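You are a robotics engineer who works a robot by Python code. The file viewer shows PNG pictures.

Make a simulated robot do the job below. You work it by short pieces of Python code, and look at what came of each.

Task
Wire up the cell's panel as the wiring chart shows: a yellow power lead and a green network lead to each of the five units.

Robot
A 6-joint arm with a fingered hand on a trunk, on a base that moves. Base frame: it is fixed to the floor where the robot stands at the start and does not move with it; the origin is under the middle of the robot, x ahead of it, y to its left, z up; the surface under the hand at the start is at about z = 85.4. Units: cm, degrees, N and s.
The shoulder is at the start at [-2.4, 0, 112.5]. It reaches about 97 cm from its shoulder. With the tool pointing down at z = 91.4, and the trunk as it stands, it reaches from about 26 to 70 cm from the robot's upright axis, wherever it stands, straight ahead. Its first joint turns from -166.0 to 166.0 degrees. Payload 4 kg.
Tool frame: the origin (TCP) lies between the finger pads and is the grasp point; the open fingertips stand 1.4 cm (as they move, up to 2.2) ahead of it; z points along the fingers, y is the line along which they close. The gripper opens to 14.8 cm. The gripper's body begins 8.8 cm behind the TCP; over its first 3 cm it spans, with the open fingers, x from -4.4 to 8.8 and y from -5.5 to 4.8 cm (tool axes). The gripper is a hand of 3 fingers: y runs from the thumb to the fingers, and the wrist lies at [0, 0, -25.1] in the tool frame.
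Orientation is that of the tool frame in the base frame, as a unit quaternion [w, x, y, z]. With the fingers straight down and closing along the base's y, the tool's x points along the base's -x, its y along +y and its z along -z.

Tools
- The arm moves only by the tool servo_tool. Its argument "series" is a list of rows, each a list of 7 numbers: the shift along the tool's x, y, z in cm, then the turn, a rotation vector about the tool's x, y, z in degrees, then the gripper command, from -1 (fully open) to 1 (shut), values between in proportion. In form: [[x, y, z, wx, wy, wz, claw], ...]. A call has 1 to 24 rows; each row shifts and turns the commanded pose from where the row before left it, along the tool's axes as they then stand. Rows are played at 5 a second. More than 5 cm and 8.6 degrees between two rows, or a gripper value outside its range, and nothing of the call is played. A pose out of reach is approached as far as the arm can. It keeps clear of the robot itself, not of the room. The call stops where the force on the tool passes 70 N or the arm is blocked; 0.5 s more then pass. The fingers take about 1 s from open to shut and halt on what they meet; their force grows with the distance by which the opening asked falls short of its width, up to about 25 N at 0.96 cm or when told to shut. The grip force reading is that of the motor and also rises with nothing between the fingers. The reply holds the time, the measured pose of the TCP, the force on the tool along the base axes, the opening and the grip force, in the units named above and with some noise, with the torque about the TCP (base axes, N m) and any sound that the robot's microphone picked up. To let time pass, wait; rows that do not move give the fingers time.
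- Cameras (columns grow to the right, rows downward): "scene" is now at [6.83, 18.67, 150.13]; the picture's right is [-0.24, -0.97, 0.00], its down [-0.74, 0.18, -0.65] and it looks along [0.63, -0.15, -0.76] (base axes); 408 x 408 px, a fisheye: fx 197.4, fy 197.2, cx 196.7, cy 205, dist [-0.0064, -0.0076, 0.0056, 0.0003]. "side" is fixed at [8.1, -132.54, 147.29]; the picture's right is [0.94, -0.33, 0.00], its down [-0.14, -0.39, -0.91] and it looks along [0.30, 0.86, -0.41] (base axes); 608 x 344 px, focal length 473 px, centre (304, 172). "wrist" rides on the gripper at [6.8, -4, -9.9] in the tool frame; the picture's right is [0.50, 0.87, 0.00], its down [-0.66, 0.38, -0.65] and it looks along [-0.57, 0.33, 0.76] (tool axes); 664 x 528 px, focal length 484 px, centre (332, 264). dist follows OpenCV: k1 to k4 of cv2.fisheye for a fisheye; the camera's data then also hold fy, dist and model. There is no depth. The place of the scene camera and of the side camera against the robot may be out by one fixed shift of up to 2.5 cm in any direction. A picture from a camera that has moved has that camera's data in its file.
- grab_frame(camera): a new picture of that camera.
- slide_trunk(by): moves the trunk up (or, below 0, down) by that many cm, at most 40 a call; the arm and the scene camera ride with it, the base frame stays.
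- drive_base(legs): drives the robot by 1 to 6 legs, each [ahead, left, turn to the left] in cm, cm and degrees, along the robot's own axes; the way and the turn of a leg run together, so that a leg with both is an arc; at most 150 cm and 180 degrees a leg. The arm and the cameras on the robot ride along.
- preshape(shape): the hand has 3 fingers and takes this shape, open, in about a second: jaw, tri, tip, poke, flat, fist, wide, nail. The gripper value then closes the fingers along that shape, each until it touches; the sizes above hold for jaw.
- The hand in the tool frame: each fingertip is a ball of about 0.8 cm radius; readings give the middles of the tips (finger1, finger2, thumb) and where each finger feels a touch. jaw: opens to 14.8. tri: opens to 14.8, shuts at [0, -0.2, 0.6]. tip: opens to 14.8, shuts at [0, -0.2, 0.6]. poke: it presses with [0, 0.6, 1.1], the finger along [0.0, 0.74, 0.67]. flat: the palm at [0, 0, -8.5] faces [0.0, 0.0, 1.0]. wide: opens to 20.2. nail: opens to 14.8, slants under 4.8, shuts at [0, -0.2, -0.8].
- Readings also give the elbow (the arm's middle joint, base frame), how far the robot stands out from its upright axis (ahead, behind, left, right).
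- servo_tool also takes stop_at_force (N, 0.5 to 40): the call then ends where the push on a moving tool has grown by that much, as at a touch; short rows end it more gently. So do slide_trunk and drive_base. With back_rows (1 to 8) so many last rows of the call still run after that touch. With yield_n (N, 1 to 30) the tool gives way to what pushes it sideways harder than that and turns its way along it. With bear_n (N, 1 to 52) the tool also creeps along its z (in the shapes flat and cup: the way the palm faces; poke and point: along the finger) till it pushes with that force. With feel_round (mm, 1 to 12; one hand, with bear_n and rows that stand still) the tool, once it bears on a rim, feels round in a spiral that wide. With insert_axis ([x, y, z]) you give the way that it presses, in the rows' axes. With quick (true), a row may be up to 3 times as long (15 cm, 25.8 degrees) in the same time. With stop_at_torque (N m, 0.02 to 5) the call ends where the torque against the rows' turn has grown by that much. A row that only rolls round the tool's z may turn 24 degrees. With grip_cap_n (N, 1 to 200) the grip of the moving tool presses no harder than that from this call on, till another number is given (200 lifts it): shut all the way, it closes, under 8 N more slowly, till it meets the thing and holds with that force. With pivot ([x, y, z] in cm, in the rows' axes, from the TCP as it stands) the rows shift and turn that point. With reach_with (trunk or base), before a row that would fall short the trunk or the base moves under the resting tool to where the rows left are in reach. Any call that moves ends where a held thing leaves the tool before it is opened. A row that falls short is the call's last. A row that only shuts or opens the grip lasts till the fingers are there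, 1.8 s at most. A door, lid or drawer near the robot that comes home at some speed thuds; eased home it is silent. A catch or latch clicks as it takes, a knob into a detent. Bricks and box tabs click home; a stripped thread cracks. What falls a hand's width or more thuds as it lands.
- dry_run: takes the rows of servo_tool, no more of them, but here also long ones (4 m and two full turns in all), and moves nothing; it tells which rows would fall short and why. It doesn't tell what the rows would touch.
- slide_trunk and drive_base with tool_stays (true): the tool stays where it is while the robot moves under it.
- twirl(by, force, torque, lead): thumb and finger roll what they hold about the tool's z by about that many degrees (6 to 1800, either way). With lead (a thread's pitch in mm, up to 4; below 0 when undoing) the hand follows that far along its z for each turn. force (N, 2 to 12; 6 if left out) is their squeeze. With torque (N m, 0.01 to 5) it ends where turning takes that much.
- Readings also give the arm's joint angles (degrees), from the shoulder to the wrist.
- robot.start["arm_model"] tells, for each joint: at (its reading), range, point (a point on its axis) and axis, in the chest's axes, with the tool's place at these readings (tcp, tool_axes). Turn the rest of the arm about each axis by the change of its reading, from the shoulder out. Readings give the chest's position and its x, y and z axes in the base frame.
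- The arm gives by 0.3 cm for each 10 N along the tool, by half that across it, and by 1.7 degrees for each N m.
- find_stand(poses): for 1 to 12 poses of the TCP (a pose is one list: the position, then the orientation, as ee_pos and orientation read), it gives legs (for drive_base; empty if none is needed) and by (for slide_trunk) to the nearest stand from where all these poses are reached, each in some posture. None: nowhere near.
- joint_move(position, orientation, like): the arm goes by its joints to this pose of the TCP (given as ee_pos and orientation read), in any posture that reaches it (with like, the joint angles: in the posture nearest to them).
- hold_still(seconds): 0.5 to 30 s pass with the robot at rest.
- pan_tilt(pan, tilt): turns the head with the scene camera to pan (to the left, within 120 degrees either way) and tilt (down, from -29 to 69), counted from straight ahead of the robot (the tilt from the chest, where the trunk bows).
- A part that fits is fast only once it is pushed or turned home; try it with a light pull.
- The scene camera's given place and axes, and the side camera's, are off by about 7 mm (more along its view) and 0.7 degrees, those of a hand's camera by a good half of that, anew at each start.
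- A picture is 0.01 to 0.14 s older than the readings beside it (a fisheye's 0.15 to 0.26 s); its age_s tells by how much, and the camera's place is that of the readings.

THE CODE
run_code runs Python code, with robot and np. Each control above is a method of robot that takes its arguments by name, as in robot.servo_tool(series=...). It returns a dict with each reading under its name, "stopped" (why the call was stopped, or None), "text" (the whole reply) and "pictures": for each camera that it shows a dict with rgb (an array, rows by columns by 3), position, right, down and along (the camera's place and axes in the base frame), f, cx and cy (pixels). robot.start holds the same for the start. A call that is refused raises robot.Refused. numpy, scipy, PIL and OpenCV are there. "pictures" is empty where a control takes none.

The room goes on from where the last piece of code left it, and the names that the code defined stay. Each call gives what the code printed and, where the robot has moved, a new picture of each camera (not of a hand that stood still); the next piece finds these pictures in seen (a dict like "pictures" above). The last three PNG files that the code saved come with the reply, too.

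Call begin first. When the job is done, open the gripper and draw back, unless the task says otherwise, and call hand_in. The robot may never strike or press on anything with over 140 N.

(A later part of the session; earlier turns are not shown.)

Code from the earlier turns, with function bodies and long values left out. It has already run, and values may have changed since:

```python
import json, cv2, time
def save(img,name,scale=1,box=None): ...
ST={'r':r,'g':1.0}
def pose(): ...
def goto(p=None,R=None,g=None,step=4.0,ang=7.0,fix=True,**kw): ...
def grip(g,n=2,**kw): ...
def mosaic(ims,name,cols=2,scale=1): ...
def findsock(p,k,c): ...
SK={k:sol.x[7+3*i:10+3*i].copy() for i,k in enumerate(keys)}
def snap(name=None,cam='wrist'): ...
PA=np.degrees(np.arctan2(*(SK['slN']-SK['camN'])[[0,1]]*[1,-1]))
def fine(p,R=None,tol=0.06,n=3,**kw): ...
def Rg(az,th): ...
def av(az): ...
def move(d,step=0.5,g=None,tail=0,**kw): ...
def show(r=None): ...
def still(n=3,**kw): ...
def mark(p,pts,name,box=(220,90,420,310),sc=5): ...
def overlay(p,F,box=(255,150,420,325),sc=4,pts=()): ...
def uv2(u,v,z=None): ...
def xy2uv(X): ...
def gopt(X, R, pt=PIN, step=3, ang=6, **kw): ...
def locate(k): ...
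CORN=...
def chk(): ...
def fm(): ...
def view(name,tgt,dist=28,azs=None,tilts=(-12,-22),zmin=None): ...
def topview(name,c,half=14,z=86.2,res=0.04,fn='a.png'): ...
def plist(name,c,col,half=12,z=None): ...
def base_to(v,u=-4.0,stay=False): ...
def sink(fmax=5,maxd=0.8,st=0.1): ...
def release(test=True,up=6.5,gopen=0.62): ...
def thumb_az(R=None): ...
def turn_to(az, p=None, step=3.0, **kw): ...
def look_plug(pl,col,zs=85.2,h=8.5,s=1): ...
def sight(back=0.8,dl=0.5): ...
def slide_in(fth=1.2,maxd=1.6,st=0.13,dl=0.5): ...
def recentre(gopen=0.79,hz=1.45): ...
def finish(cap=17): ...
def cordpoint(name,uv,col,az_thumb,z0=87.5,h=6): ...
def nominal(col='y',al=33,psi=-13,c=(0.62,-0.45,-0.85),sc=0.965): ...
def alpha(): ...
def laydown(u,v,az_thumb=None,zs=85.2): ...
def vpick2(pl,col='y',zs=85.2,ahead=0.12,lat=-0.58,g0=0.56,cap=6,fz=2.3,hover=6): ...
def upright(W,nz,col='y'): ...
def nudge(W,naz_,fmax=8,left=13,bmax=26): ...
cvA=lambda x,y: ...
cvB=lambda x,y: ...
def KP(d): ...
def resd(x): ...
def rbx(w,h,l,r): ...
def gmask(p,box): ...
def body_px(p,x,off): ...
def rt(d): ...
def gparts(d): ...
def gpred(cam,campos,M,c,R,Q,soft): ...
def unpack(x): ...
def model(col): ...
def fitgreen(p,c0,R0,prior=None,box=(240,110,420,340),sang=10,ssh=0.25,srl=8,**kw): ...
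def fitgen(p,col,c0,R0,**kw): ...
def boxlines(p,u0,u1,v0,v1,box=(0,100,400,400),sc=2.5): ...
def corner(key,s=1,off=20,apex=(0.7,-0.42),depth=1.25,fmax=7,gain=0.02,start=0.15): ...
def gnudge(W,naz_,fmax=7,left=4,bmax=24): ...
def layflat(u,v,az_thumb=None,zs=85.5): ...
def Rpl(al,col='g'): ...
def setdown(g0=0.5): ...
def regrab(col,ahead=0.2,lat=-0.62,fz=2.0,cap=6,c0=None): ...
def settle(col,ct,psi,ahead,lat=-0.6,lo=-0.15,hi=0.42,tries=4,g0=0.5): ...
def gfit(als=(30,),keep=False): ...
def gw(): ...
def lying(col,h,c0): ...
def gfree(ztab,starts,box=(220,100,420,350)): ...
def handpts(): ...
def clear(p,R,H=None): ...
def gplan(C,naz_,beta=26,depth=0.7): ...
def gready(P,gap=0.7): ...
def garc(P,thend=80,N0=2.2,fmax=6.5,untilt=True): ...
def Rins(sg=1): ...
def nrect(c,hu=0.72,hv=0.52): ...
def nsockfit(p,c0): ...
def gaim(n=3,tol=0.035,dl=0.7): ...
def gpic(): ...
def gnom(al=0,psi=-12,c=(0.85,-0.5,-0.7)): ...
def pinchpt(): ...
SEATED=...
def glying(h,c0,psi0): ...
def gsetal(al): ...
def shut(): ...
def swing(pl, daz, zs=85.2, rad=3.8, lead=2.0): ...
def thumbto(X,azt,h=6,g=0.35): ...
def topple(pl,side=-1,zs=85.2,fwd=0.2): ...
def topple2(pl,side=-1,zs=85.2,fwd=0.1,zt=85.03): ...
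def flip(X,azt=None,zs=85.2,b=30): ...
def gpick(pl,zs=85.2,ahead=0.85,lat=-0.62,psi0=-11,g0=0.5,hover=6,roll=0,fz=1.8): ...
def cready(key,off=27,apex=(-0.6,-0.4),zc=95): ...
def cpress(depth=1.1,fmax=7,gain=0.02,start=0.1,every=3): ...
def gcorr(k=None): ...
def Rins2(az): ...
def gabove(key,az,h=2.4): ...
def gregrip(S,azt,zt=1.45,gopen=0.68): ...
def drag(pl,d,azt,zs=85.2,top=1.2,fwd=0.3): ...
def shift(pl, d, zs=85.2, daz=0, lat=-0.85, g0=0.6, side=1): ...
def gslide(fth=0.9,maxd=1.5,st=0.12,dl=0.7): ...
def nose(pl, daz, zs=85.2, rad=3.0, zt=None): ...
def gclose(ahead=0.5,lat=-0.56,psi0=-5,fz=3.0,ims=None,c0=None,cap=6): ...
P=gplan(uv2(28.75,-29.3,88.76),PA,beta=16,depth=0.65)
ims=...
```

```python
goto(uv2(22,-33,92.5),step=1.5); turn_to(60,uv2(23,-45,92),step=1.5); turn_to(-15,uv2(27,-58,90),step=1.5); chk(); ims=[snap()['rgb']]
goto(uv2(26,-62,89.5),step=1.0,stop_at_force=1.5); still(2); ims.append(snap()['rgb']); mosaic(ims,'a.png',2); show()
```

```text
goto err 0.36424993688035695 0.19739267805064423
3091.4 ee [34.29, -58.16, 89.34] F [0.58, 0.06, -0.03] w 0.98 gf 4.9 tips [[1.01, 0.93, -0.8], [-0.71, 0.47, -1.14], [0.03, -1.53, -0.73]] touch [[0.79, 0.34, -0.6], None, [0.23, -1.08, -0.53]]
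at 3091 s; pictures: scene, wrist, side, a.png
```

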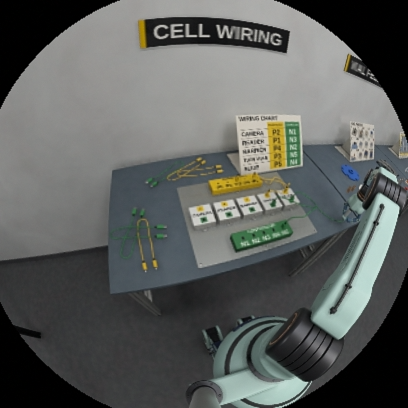

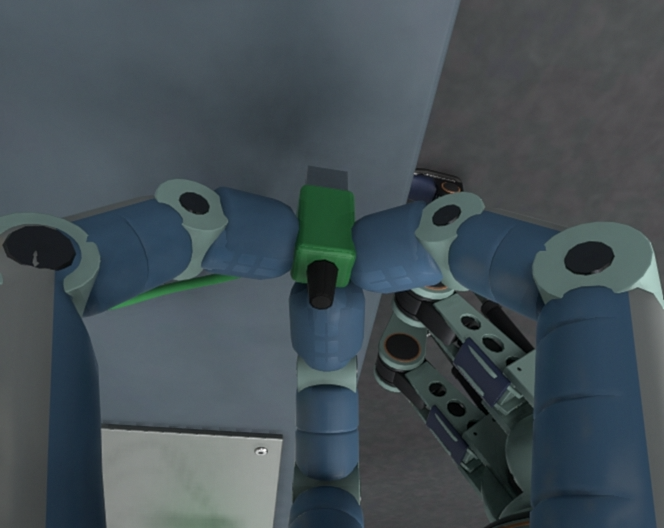

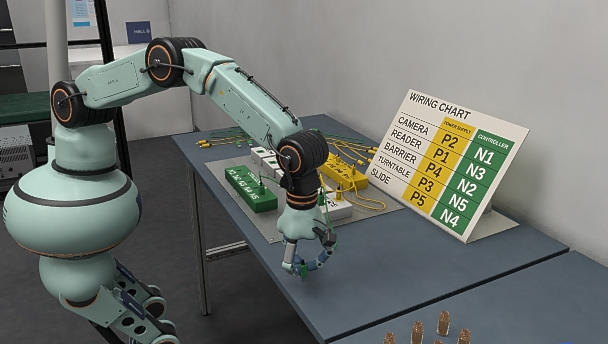

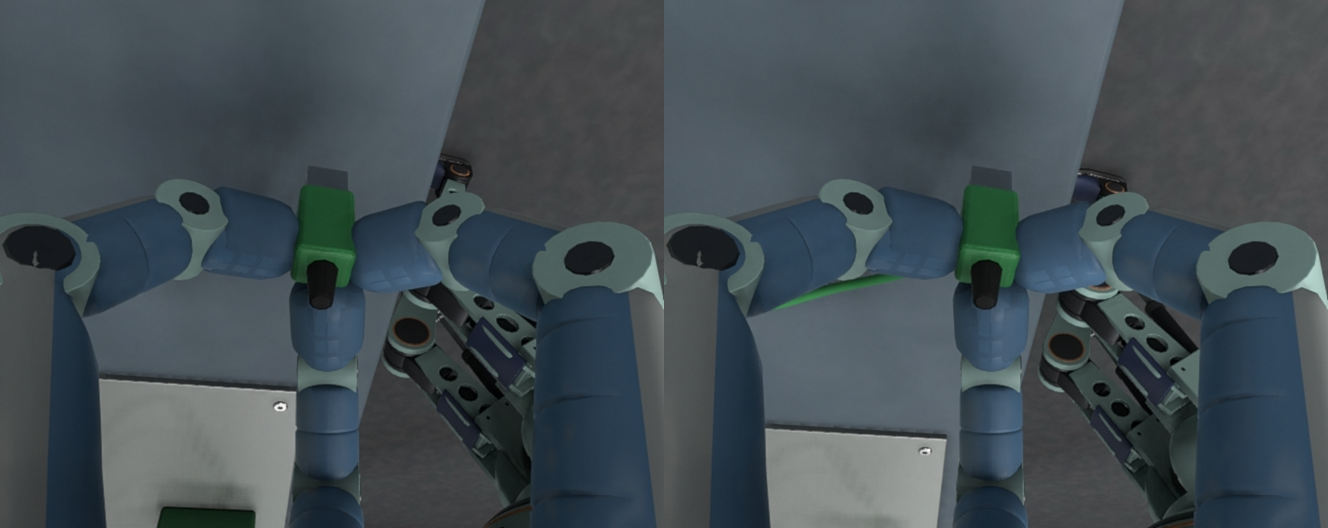

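```python
base_to(-15,u=-7,stay=True); chk(); f0=still(3); d=av(PA-128); out=[]
goto(uv2(23.5,-65,89.3),Rg(-8,0),step=1.0); ims=[]
for j in range(16):
    move(d*0.6+[0,0,-0.25 if xy2uv(pose()[0])[0]<21.5 else 0],0.7,tail=3); f=fm()-f0; D=np.linalg.norm((pose()[0]-SK['slN'])[:2]); out.append('%.1f:%.1f'%(D,-f@d))
    if -f@d>1.2 or D>41: break
print(out); show(); save(snap()['rgb'],'a.png')
```

```text
base None [ -6.96 -15.14] 7.4 [34.34, -58.24, 89.43]
['34.1:0.2', '34.7:-0.2', '35.4:0.7', '36.0:0.1', '36.6:0.5', '37.1:1.0', '37.7:1.8']
3102.7 ee [29.57, -64.82, 88.82] F [0.95, 1.47, -0.1] w 0.97 gf 5.3 tips [[0.95, 0.88, -0.67], [-0.82, 0.27, -1.11], [0.03, -1.53, -0.73]] touch [[0.81, 0.44, -0.61], None, [0.34, -1.04, -0.53]]
at 3103 s; pictures: scene, wrist, side, a.png
```

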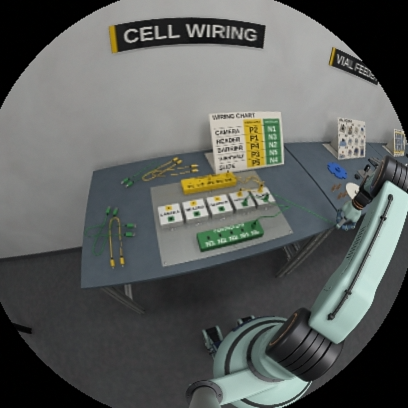

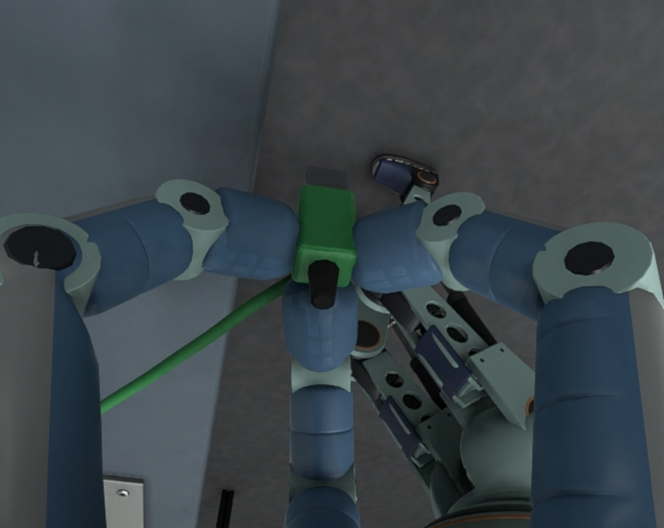

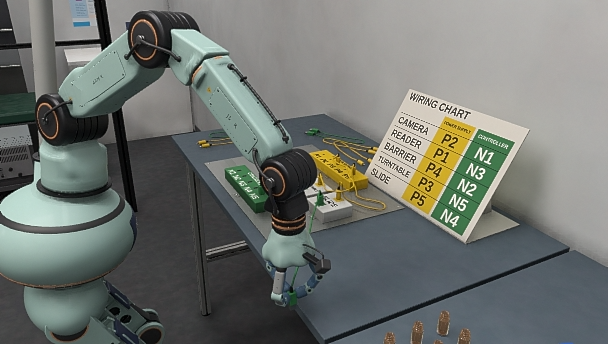

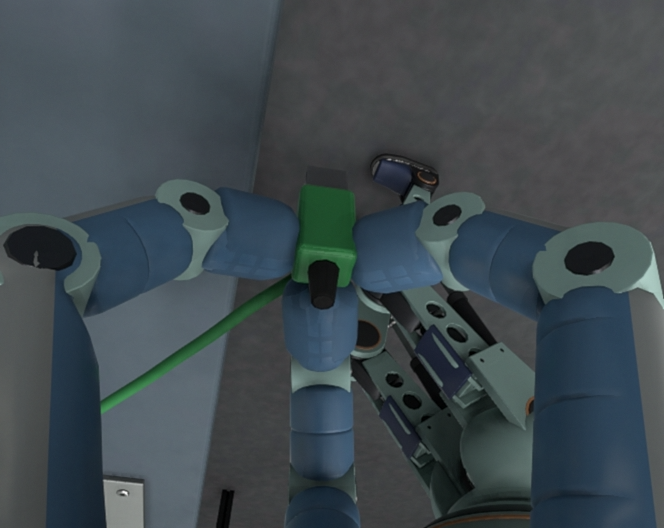

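```python
move(-d*5+[0,0,1.5],1.0); goto(uv2(29,-54,93),step=1.5); base_to(2,u=-4,stay=True); chk(); im=gfit((75,88)); gcorr()
R,azt=Rins2(-10); print(azt,clear(SK['N4']-R@ST['T']-[0,0,0.8],R))
turn_to(azt,uv2(29,-48,103),step=2); goto(uv2(31,-21,103),step=2); chk(); mosaic([im,snap()['rgb']],'a.png',2); show()
```

```text
base None [-4.14  2.18] 7.8 [35.67, -49.61, 92.92]
alpha 81 psi -27 yaw -20.5 rms 0.12 T [ 0.82 -0.45  2.6 ] c [ 0.49 -0.28  0.19] w [0.35 0.94 0.02]
k 0.982 [ 0.94 -0.51  2.37]
-12.48023625968696 (np.float64(1.4982501156625119), 'ctl0')
3115.4 ee [33.34, -16.66, 103.21] F [0.0, 0.5, 0.2] w 0.98 gf 5.3 tips [[0.95, 0.88, -0.67], [-0.79, 0.36, -1.06], [0.03, -1.53, -0.73]] touch [[0.69, 0.36, -0.52], [-0.12, 0.02, -1.21], [0.32, -1.08, -0.5]]
at 3115 s; pictures: scene, wrist, side, a.png
```

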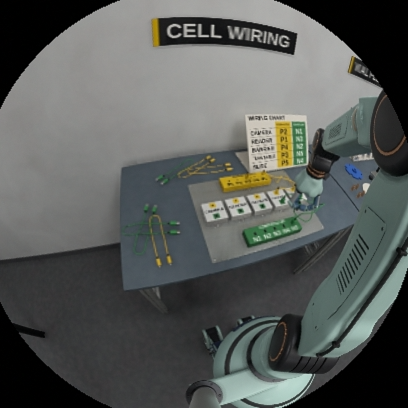

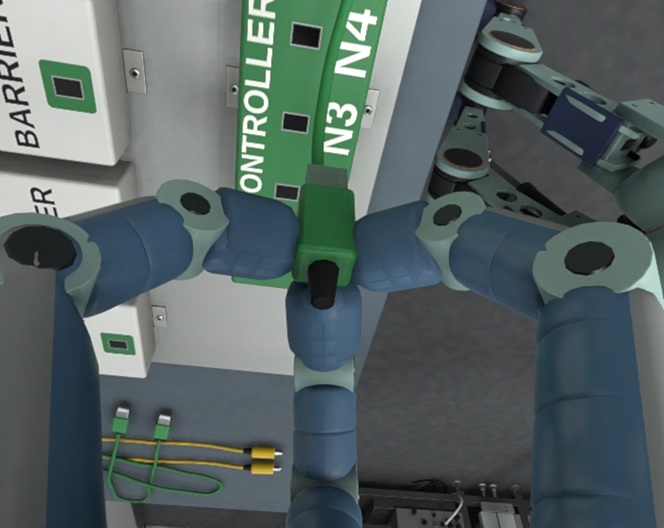

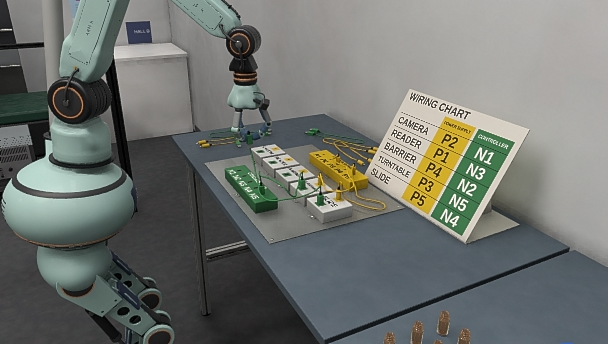

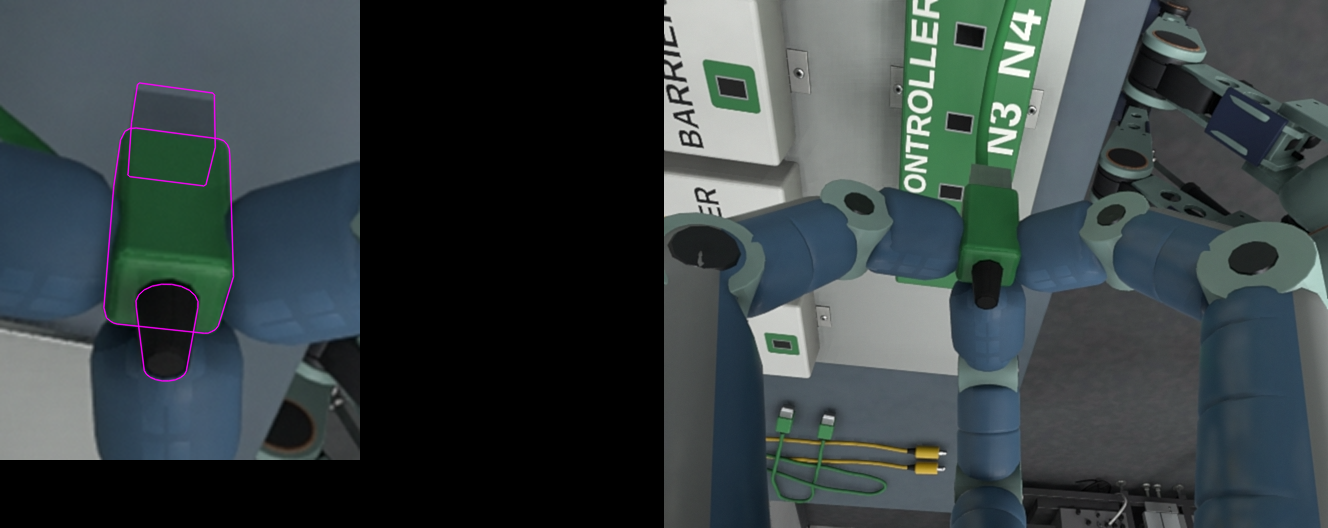

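```python
goto(uv2(40,-17,103),step=1.5); goto(uv2(38.5,-19,96),step=1.5); still(2); s1=snap(cam='side'); sc=snap(cam='scene')
mosaic([snap()['rgb'],cv2.resize(s1['rgb'][120:240,215:385],None,fx=4.4,fy=4.4,interpolation=cv2.INTER_CUBIC)],'a.png',2); show()
```

```text
goto err 0.7702743786679733 1.6201843488378935
3119.1 ee [40.67, -13.86, 96.04] F [0.05, 0.16, -0.31] w 0.98 gf 4.8 tips [[0.95, 0.88, -0.67], [-0.69, 0.38, -1.04], [0.03, -1.53, -0.73]] touch [[0.87, 0.4, -0.53], None, [0.29, -1.06, -0.44]]
at 3119 s; pictures: scene, wrist, side, a.png
```

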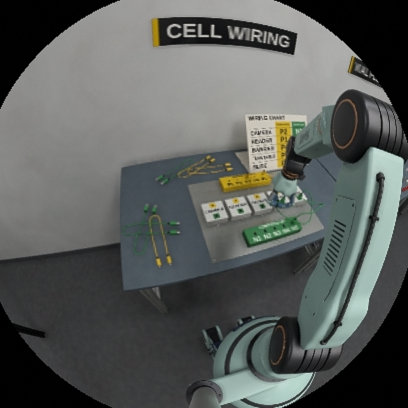

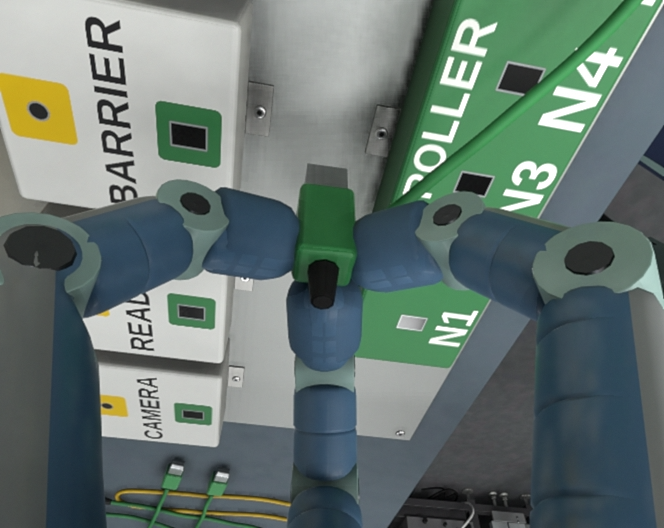

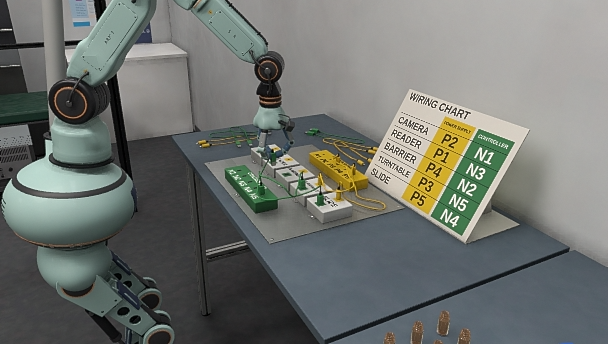

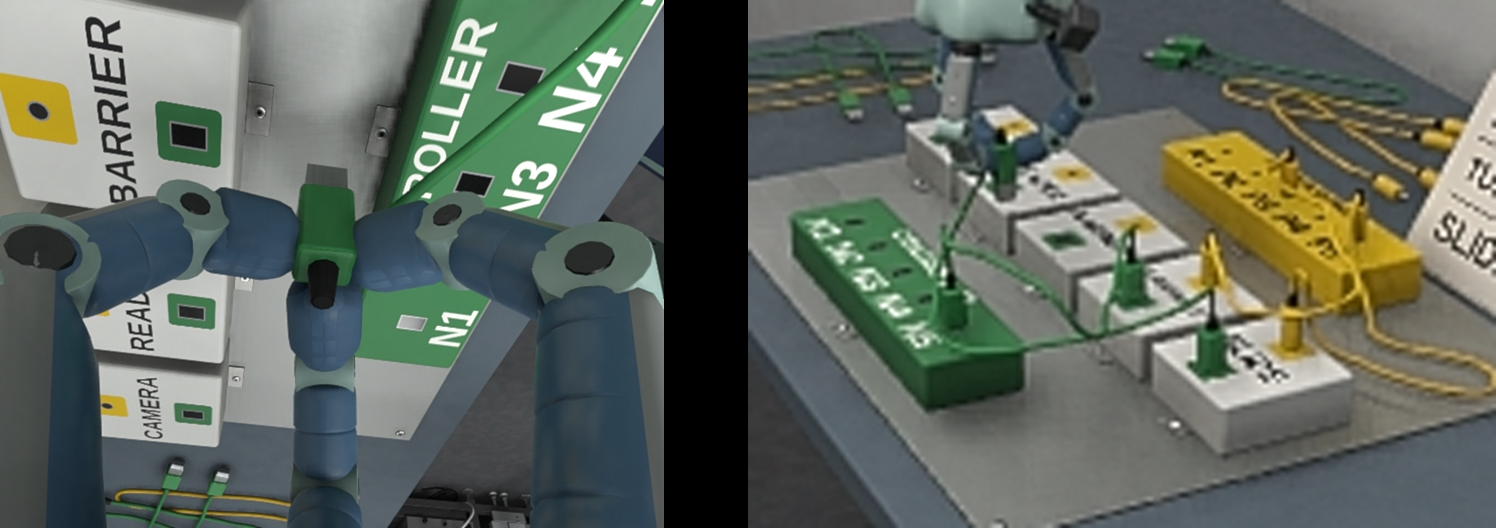

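```python
R,azt=Rins2(-10); T=ST['T']; gopt(SK['N4']+av(PA)*3+av(PA+90)*1.0+[0,0,2.2],R,T,step=1.0); chk()
fine(SK['N4']+[0,0,2.0]-R@T,R,step=0.7); still(2); p,c=locate('N4'); print(c); ST['c']=c; s1=snap(cam='side')
mosaic([overlay(p,ST['F'],(200,40,460,300),2),cv2.resize(s1['rgb'][120:240,215:385],None,fx=4.4,fy=4.4,interpolation=cv2.INTER_CUBIC)],'a.png',2); show()
```

```text
[ 34.67 -17.92  88.76]
3124.7 ee [34.51, -17.23, 93.09] F [0.07, -0.24, -0.08] w 0.98 gf 5.5 tips [[0.95, 0.88, -0.67], [-0.69, 0.38, -1.04], [0.03, -1.53, -0.73]] touch [[0.77, 0.39, -0.44], None, [0.37, -1.13, -0.44]]
at 3125 s; pictures: scene, wrist, side, a.png
```

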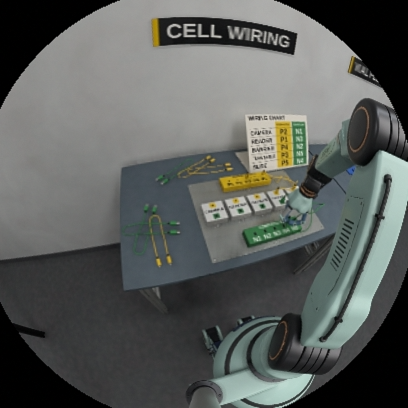

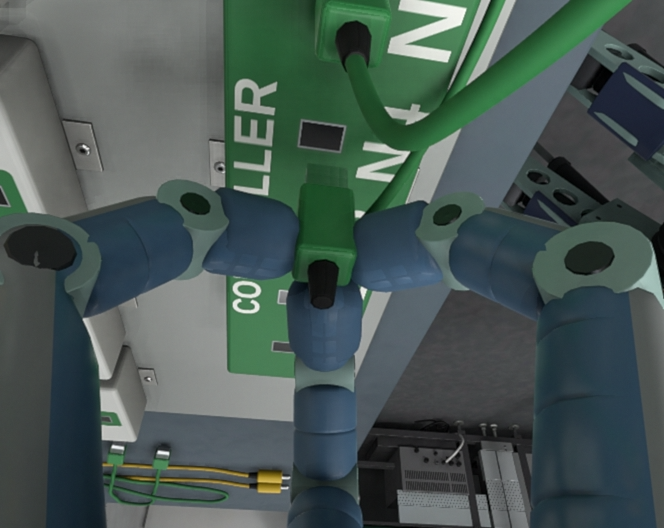

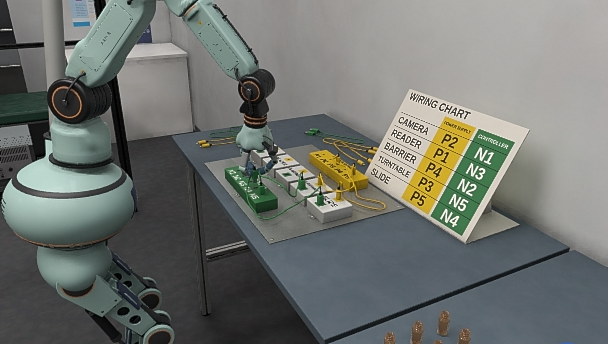

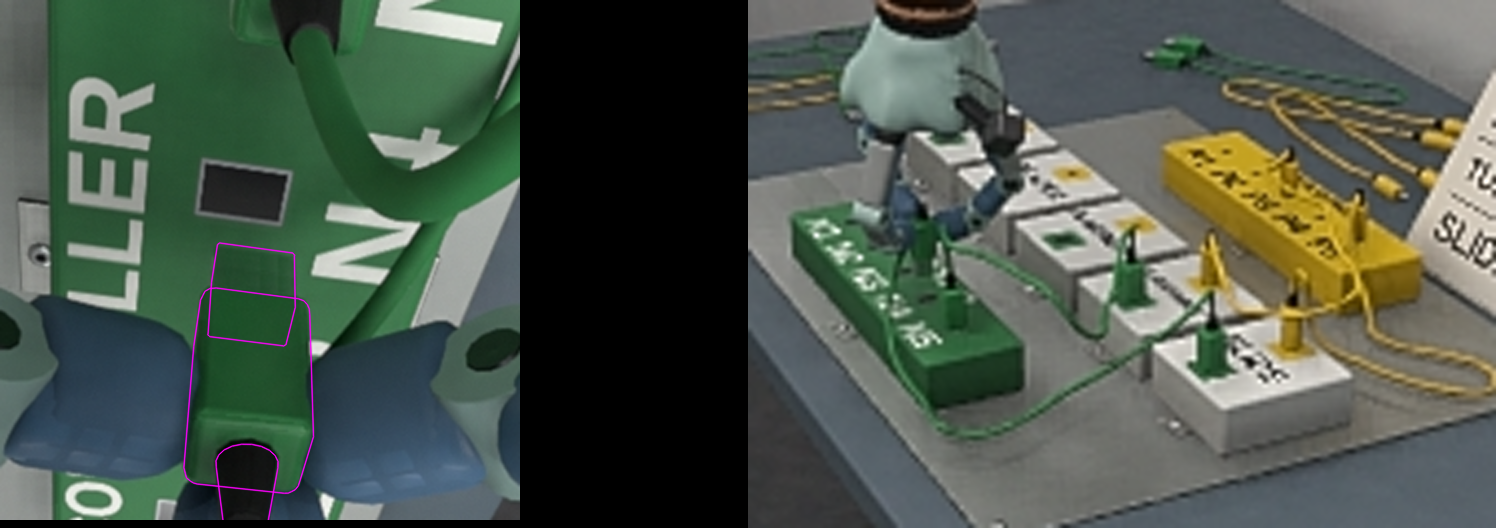

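```python
sight(back=0.6,dl=0.7); ims=[gaim()]; ims+=gslide(); sink(3.5,0.6); ims.append(gpic()); mosaic(ims,'a.png',4)
```

```text
aim err [0.19 0.1 ] fit 0.10
aim err [0.08 0.  ] fit 0.11
aim err [-0.03  0.02] fit 0.09
aim err [-0.02  0.01] fit 0.11
0.31 [ 0.1 -0.   0.4]; 0.30 [ 0.4  0.1 -0.1]; 0.26 [0.3 0.2 0.1]; 0.26 [ 0.  -0.5  0. ]; -0.01 [ 0.7 -0.6  1.2]
-0.06 [ 0.8 -0.2  2.7]; -0.16 [-0.5 -0.2  3.4]; -0.23 [0.5 0.1 4.6]
3139.4 ee [34.63, -17.08, 91.03] F [0.43, 0.0, 4.28] w 1.02 gf 5.3 tips [[1.03, 0.88, -0.8], [-0.69, 0.47, -1.16], [0.03, -1.53, -0.73]] touch [[0.85, 0.41, -0.49], [-0.09, 0.16, -1.22], [0.29, -1.08, -0.42]]
at 3139 s; pictures: scene, wrist, side, a.png
```

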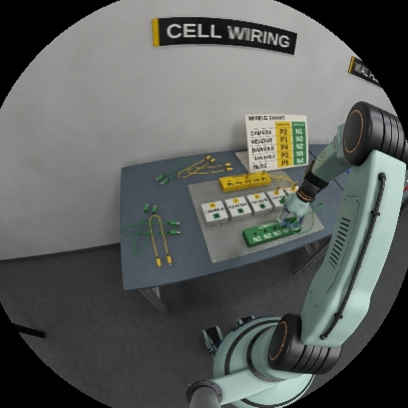

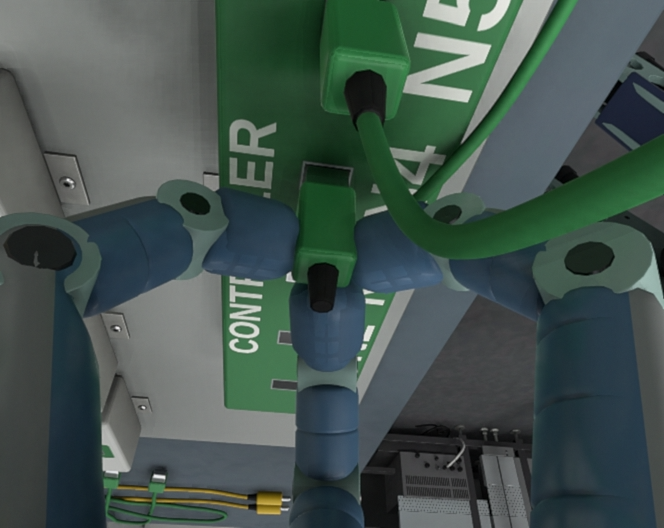

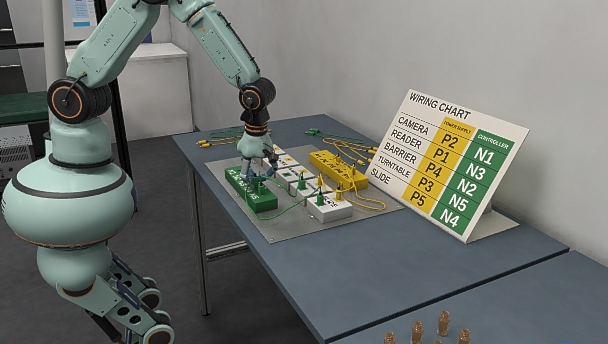

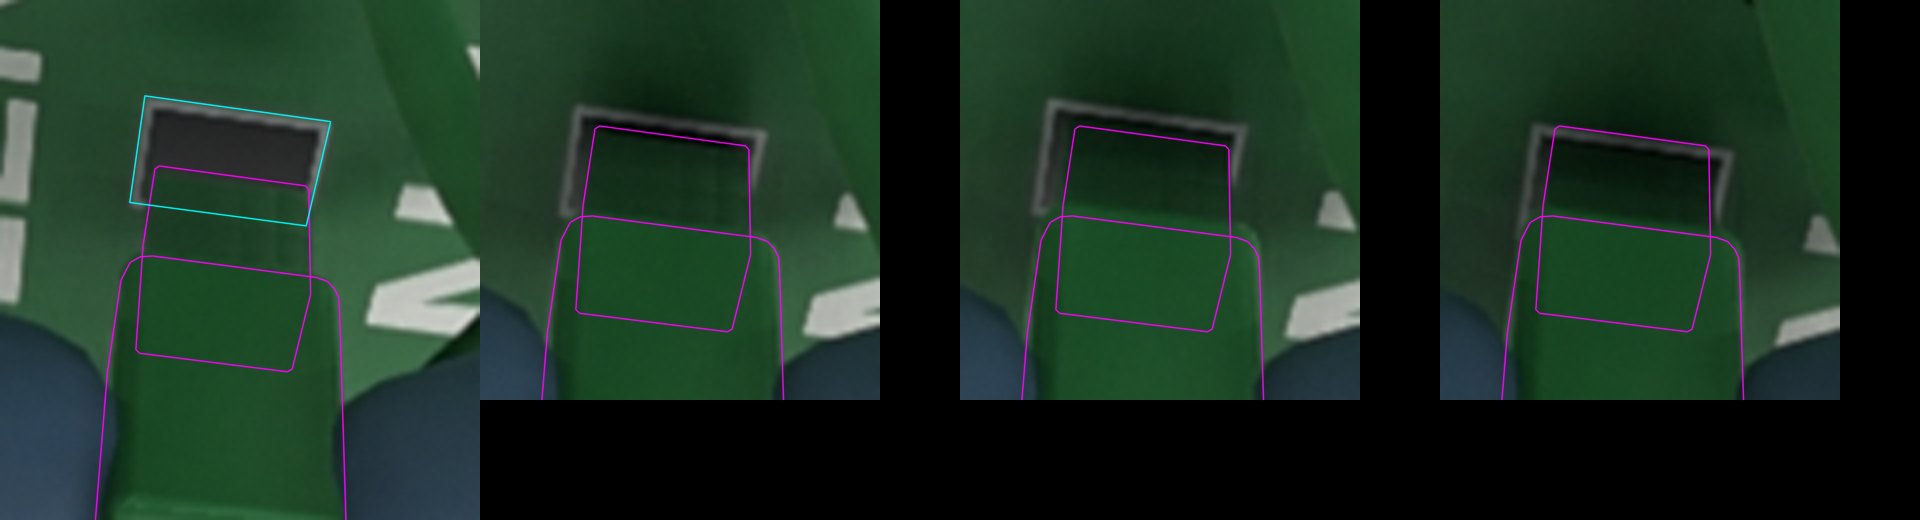

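```python
grip(1.0,3,grip_cap_n=10); sink(7.5,0.7); ims=[gpic()]; chk(); ims+=gregrip(ST['c'],PA-7,gopen=0.7)
try:
    h,im=finish(); print(h); ims.append(im)
    if h: print(release(gopen=0.66)); SEATED.append('N4')
finally: mosaic(ims,'a.png',4)
```

```text
-0.34 [ 0.5 -0.7  3.5]; -0.38 [ 0.3 -0.3  4. ]; -0.43 [ 0.2 -0.7  6.2]; -0.58 [ 0.4 -0.4  7.2]; -0.62 [ 1.2 -0.6  8.3]
3144.6 ee [34.59, -17.12, 90.64] F [1.09, -0.75, 8.04] w 0.92 gf 10.4 tips [[0.9, 1.01, -0.71], [-0.57, 0.41, -1.19], [0.04, -1.53, -0.67]] touch [[0.68, 0.36, -0.28], [-0.01, 0.23, -1.21], [0.3, -1.08, -0.3]]
3152.7 ee [34.58, -17.83, 90.08] F [0.0, -0.45, 1.55] w 1.32 gf 4.5 tips [[1.44, 0.77, -0.77], [-1.18, 0.66, -0.81], [-0.04, -1.36, -0.85]] touch [[0.86, 0.66, -0.79], [-0.48, 0.77, -0.47], [0.27, -0.86, -0.48]]
centre (array([0.16, 0.08]), np.float64(1.4559360331712101))
1.46 [0.4 0.3 4.2] d0.0; 1.44 [0.1 0.2 8. ] d0.0; 1.42 [-0.6  0.3 10.2] d0.0; 1.25 [-0.5 -0.1 12.4] d0.0; 1.20 [-0.4  0.1 14.6] d0.0; 1.05 [-0.1  0.6 14. ] d0.0; 1.04 [ 0.9  0.  15.3] d0.0; 0.83 [-0.8 -0.1 11.9] d0.0['heard: snap']; 0.82 [-0.4 -0.1 14.7] d0.0
3162.7 ee [34.64, -17.74, 89.58] F [-0.45, -0.11, 14.7] w 1.32 gf 17.4 tips [[1.28, 0.74, -0.91], [-1.22, 0.64, -0.9], [-0.01, -1.38, -0.88]] touch [[0.77, 0.57, -0.48], [-0.53, 0.69, -0.3], [0.4, -0.78, -0.29]]
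True
pull 1.02 [ 2.88  0.06 -4.13]
3179.4 ee [34.49, -17.72, 96.44] F [0.07, 0.18, 0.36] w 2.47 gf 0.0 tips [[1.82, 1.15, -0.76], [-1.8, 0.95, -0.77], [0.05, -2.03, -0.8]] touch None
True
at 3179 s; pictures: scene, wrist, side, a.png
```

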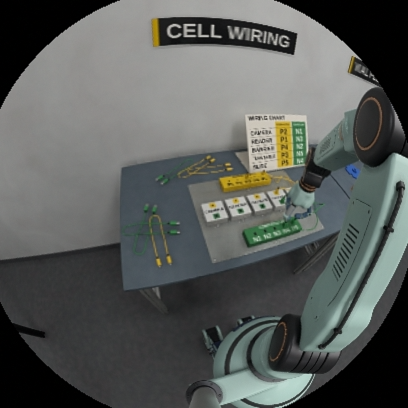

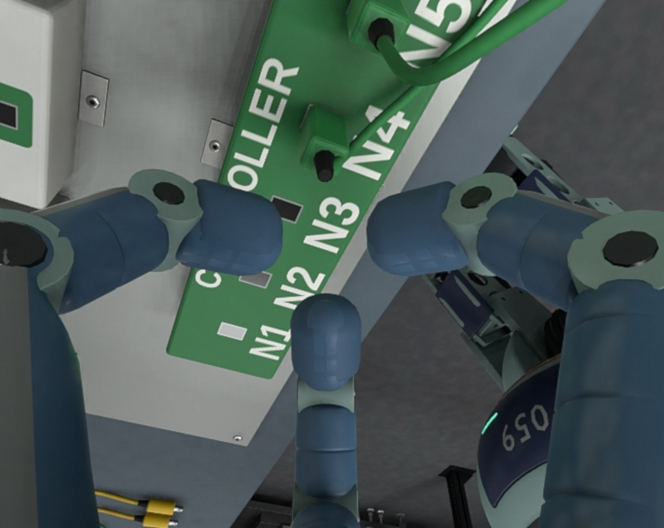

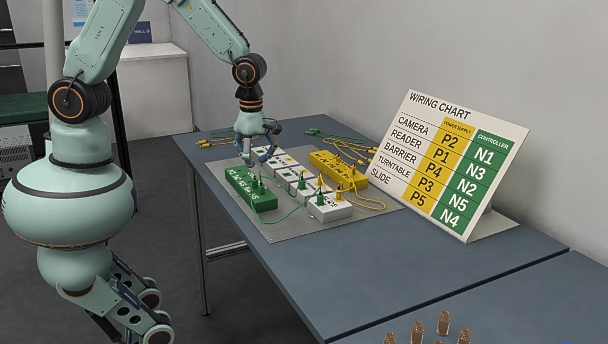

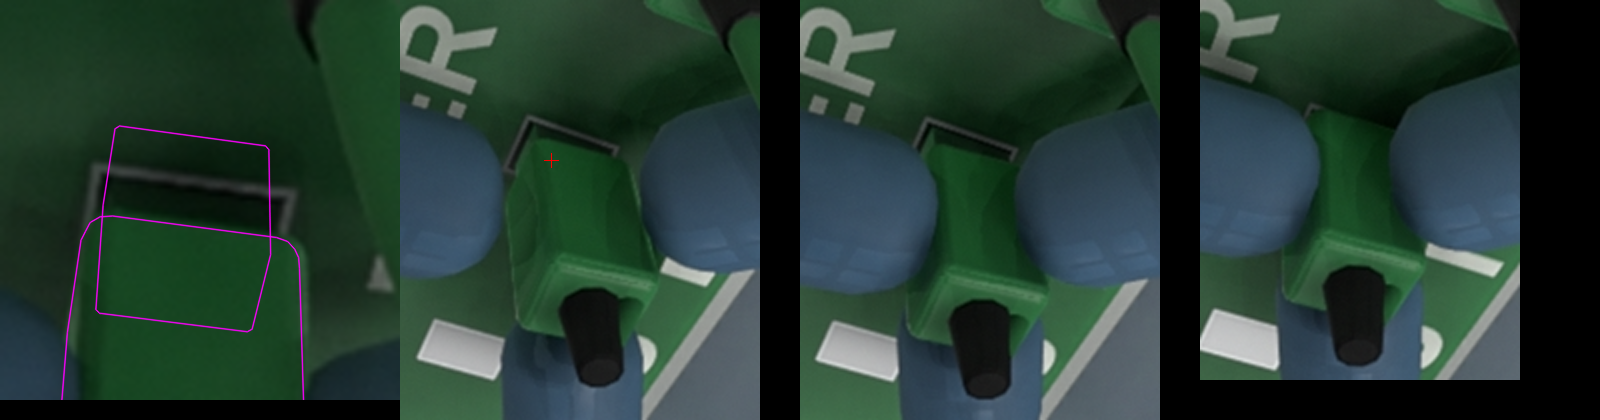

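```python
move([0,0,8],1.5,stop_at_force=3); grip(-0.8,4); turn_to(100,uv2(36,0,108)); base_to(16,u=-4,stay=True)
t1=uv2(44,25,85.5); p=view('h1',t1,dist=44); im1=topview('h1',t1,half=22,z=85.6,res=0.05,fn=None)
t2=uv2(72,3,85.5); p=view('h2',t2,dist=40,azs=None,tilts=(-12,-22,-5)); im2=topview('h2',t2,half=22,z=85.6,res=0.05,fn=None); mosaic([im1,im2],'a.png',2)
```

```text
base None [-4.38 16.31] 7.4 [35.58, 4.97, 107.94]
goto err 0.34936480300337686 0.2996269208814946
goto err 0.49376351641456157 0.49503273080112475
at 3198 s; pictures: scene, wrist, side, a.png
```

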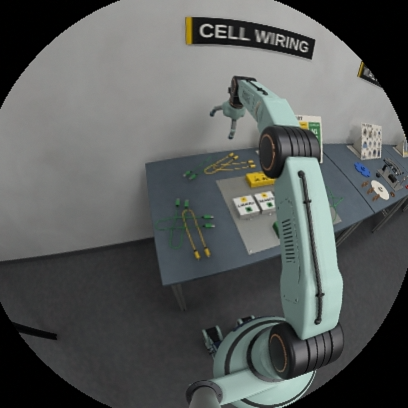

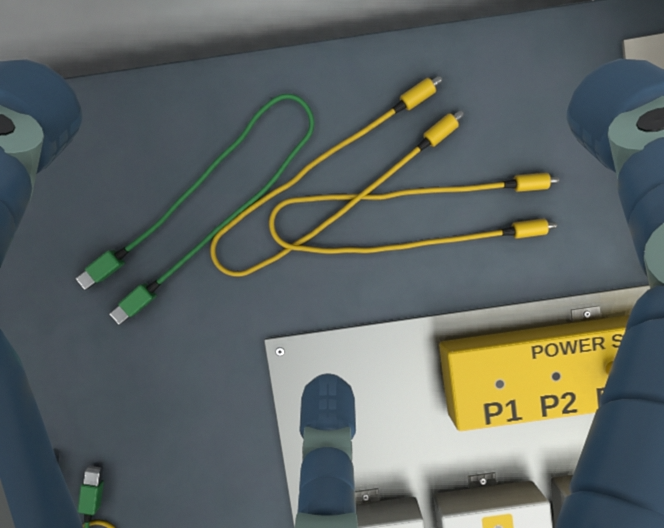

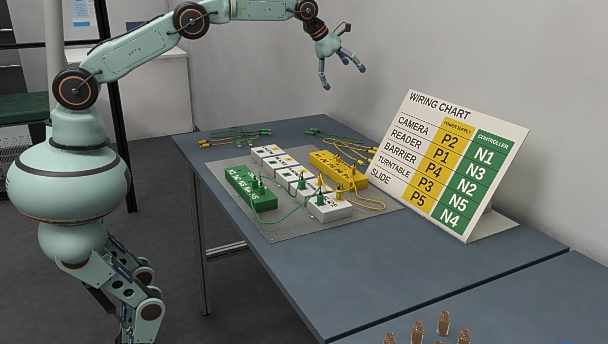

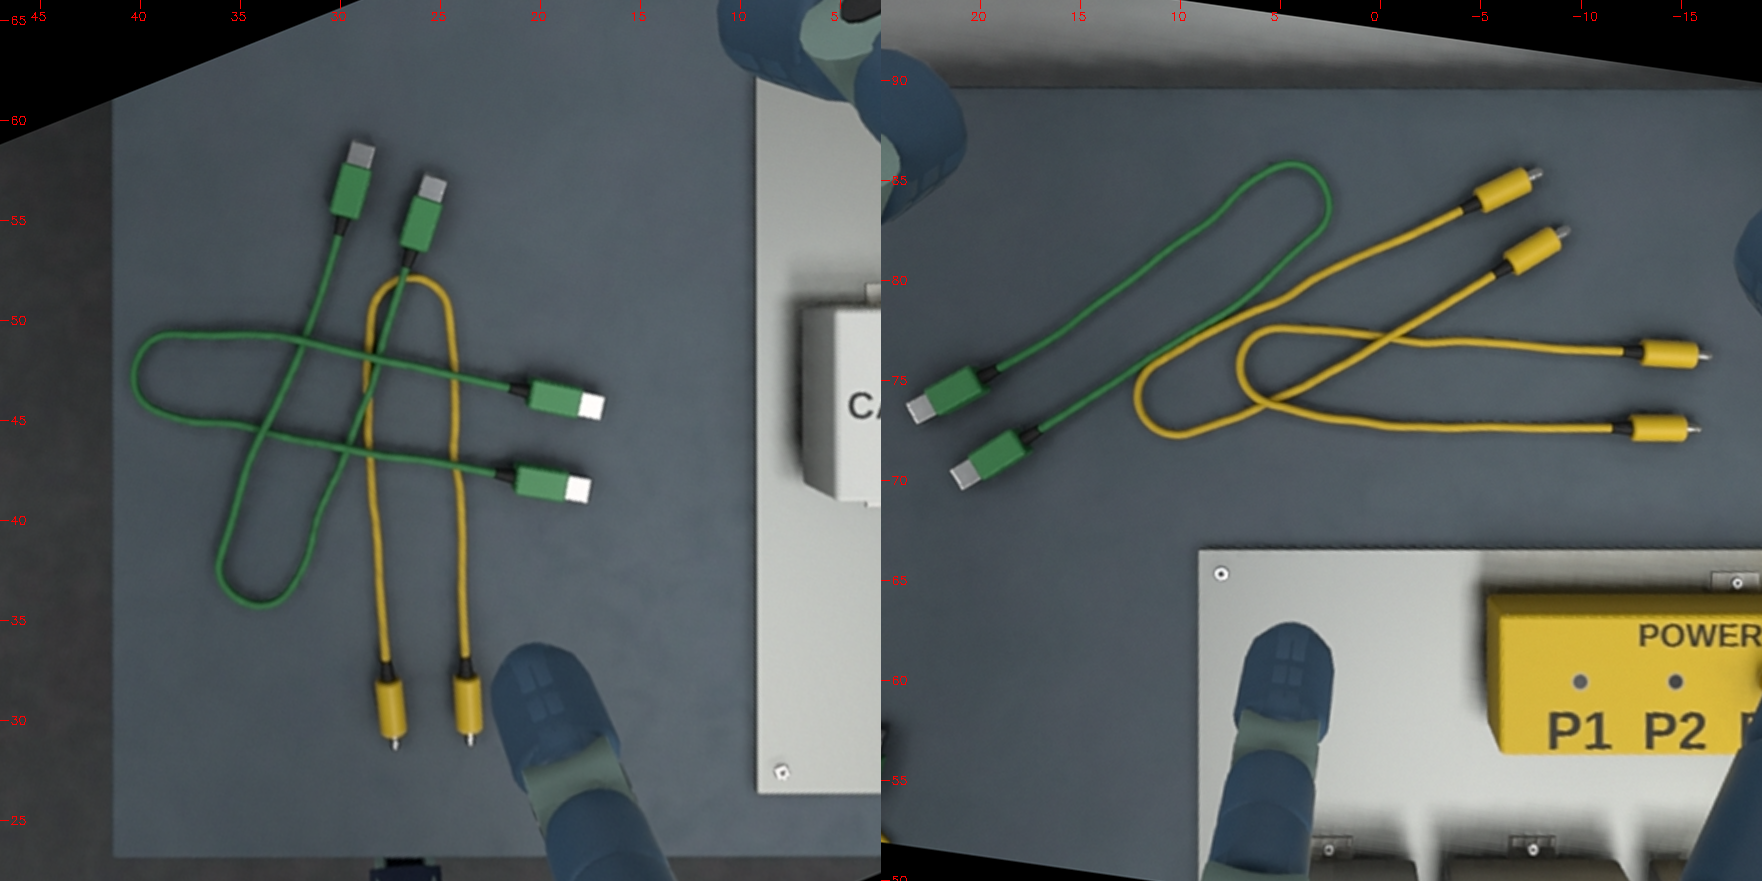

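```python
G3=plist('h1',uv2(44,20,85.5),'g',half=6)
CORN['LR']=(uv2(50.8,6.85,88.76),PA-135)
p=view('c1',uv2(48,6,88.76),dist=26); im=topview('c1',uv2(48,4,88.76),half=8,z=88.76,res=0.02,fn=None)
for (u,v) in((50.8,6.85),(42.05,6.85)): cv2.drawMarker(im,(int((12-v)/0.02),int((56-u)/0.02)),(255,0,0),0,14,1)
save(im,'a.png'); turn_to(40,uv2(46,20,103)); base_to(49,u=-4,stay=True)
```

```text
plug [42.01 20.09] az -91.8 2.51 1.69
  plug [46.18 19.39] az -94.0 2.52 1.63
goto err 0.4031713163657035 0.6957451517850126
base None [-3.81 48.92] 7.4 [42.91, 25.84, 102.88]
at 3209 s; pictures: scene, wrist, side, a.png
```

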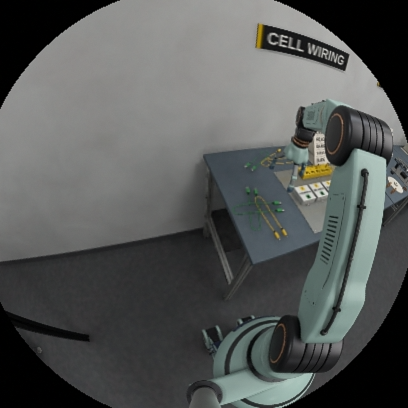

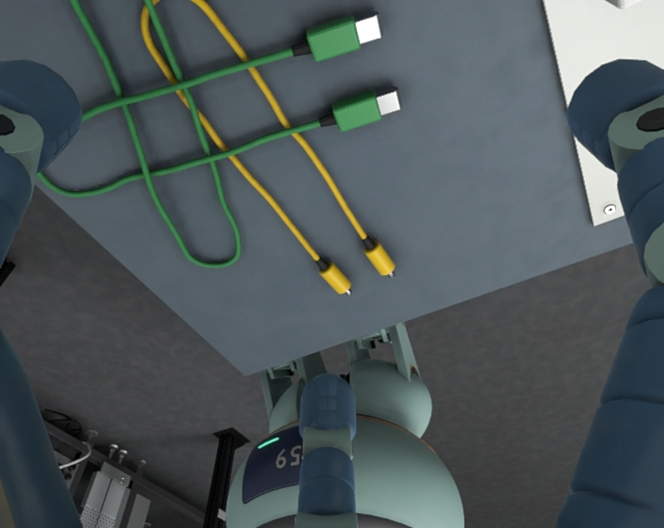

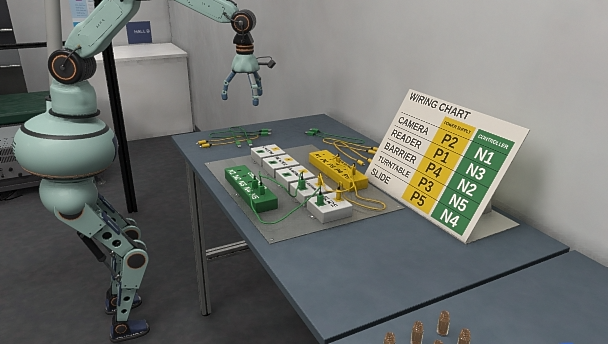

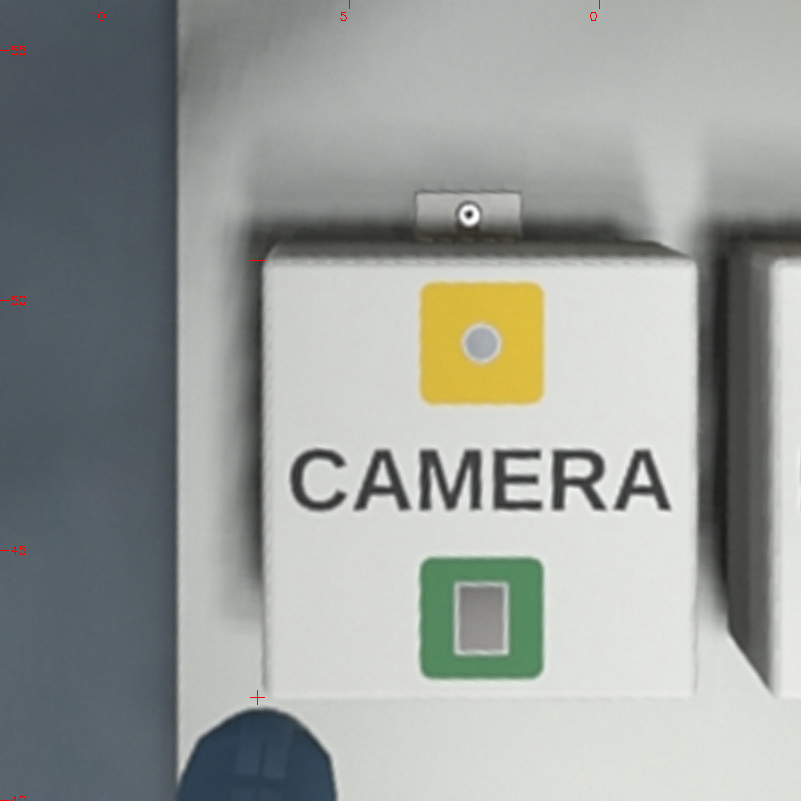

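```python
def cready2(key,sock,off=24,apex=(-0.55,-0.27),zc=91):
    C,caz=CORN[key]; azt=caz-90+off; R=Rg(azt,0); A=np.array([apex[0],apex[1],0]); ST['s']=1
    move([0,0,max(0.01,zc-pose()[0][2])],1.5); turn_to(azt,np.r_[C[:2],zc]-R@A,step=2); chk()
    goto(C+[0,0,2]-R@A,R,step=1.5); still(2); p=snap(); b=findsock(p,sock,SK[sock]) if sock else None
    if b is not None:
        dl=b[1]-SK[sock]; print('socket offset',dl,'in tool',R.T@dl); C=C+dl
    ST['corner']=(C,R,A); fine(C+[0,0,0.9]-R@A,R,step=0.6); chk(); e1=av(caz+45);e2=av(caz-45)
    return mark(snap(),[(C,(255,0,0))]+[(C+k*e,(255,0,0)) for k in(1.5,3,4.5) for e in(e1,e2)],None,(120,100,520,500),1.2)
q=look_plug(G3[1],'g',85.2); gpick(q,ahead=0.48,lat=-0.56,psi0=-5,g0=0.54,fz=3.0)
move([0,0,2],1.0); goto(uv2(41,15,89),step=1.5); im=cready2('LR','camP'); mosaic([im,gfit((0,),keep=True)],'a.png',2); show()
```

```text
plug [46.12 19.52] az -92.3 2.77 1.74 moved [-0.07  0.12]
touch at 84.99 [[1.53, 1.46, 0.03], [-1.78, 1.12, -0.19], [-0.04, -2.51, 0.01]]
lying c [ 0.32 -0.53 -0.36] psi -3.0 k 1.052 rms 0.15 roll 0
lying c [ 0.61 -0.57 -0.36] psi -2.7 k 1.039 rms 0.14 roll 0
lying c [ 0.53 -0.61 -0.36] psi -2.9 k 1.028 rms 0.14 roll 0
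3233.7 ee [42.76, 26.0, 84.89] F [-0.08, 0.0, 2.49] w 1.82 gf 6.1 tips [[1.26, 0.88, -0.96], [-1.15, 0.76, -0.97], [-0.04, -1.63, -0.9]] touch [[1.08, 0.29, -0.43], [-0.96, 0.34, -0.97], [0.09, -1.25, -0.81]]
3235.2 ee [42.56, 26.05, 85.65] F [-0.24, -0.06, -0.41] w 1.65 gf 3.8 tips [[1.26, 0.88, -0.96], [-1.06, 0.82, -0.93], [-0.05, -1.63, -0.84]] touch [[1.05, 0.2, -0.72], [-0.85, 0.27, -0.87], [0.09, -1.14, -0.79]]
alpha 2 psi -9 yaw -8.7 rms 0.14 T [ 3.22 -0.96 -0.9 ] c [ 0.82 -0.58 -0.98] w [0.15 0.99 0.08]
alpha 2 psi -8 yaw -8.5 rms 0.09 T [ 3.13 -0.82 -0.63] c [ 0.72 -0.46 -0.69] w [0.15 0.99 0.01]
3247.8 ee [49.8, 14.1, 89.51] F [-0.3, 0.5, 1.3] w 1.58 gf 3.3 tips [[1.25, 0.89, -0.85], [-1.06, 0.82, -0.93], [-0.05, -1.63, -0.84]] touch [[1.03, 0.19, -0.71], [-0.81, 0.29, -0.82], [0.07, -1.2, -0.77]]
at 3248 s; pictures: scene, wrist, side, pick.png, a.png
```

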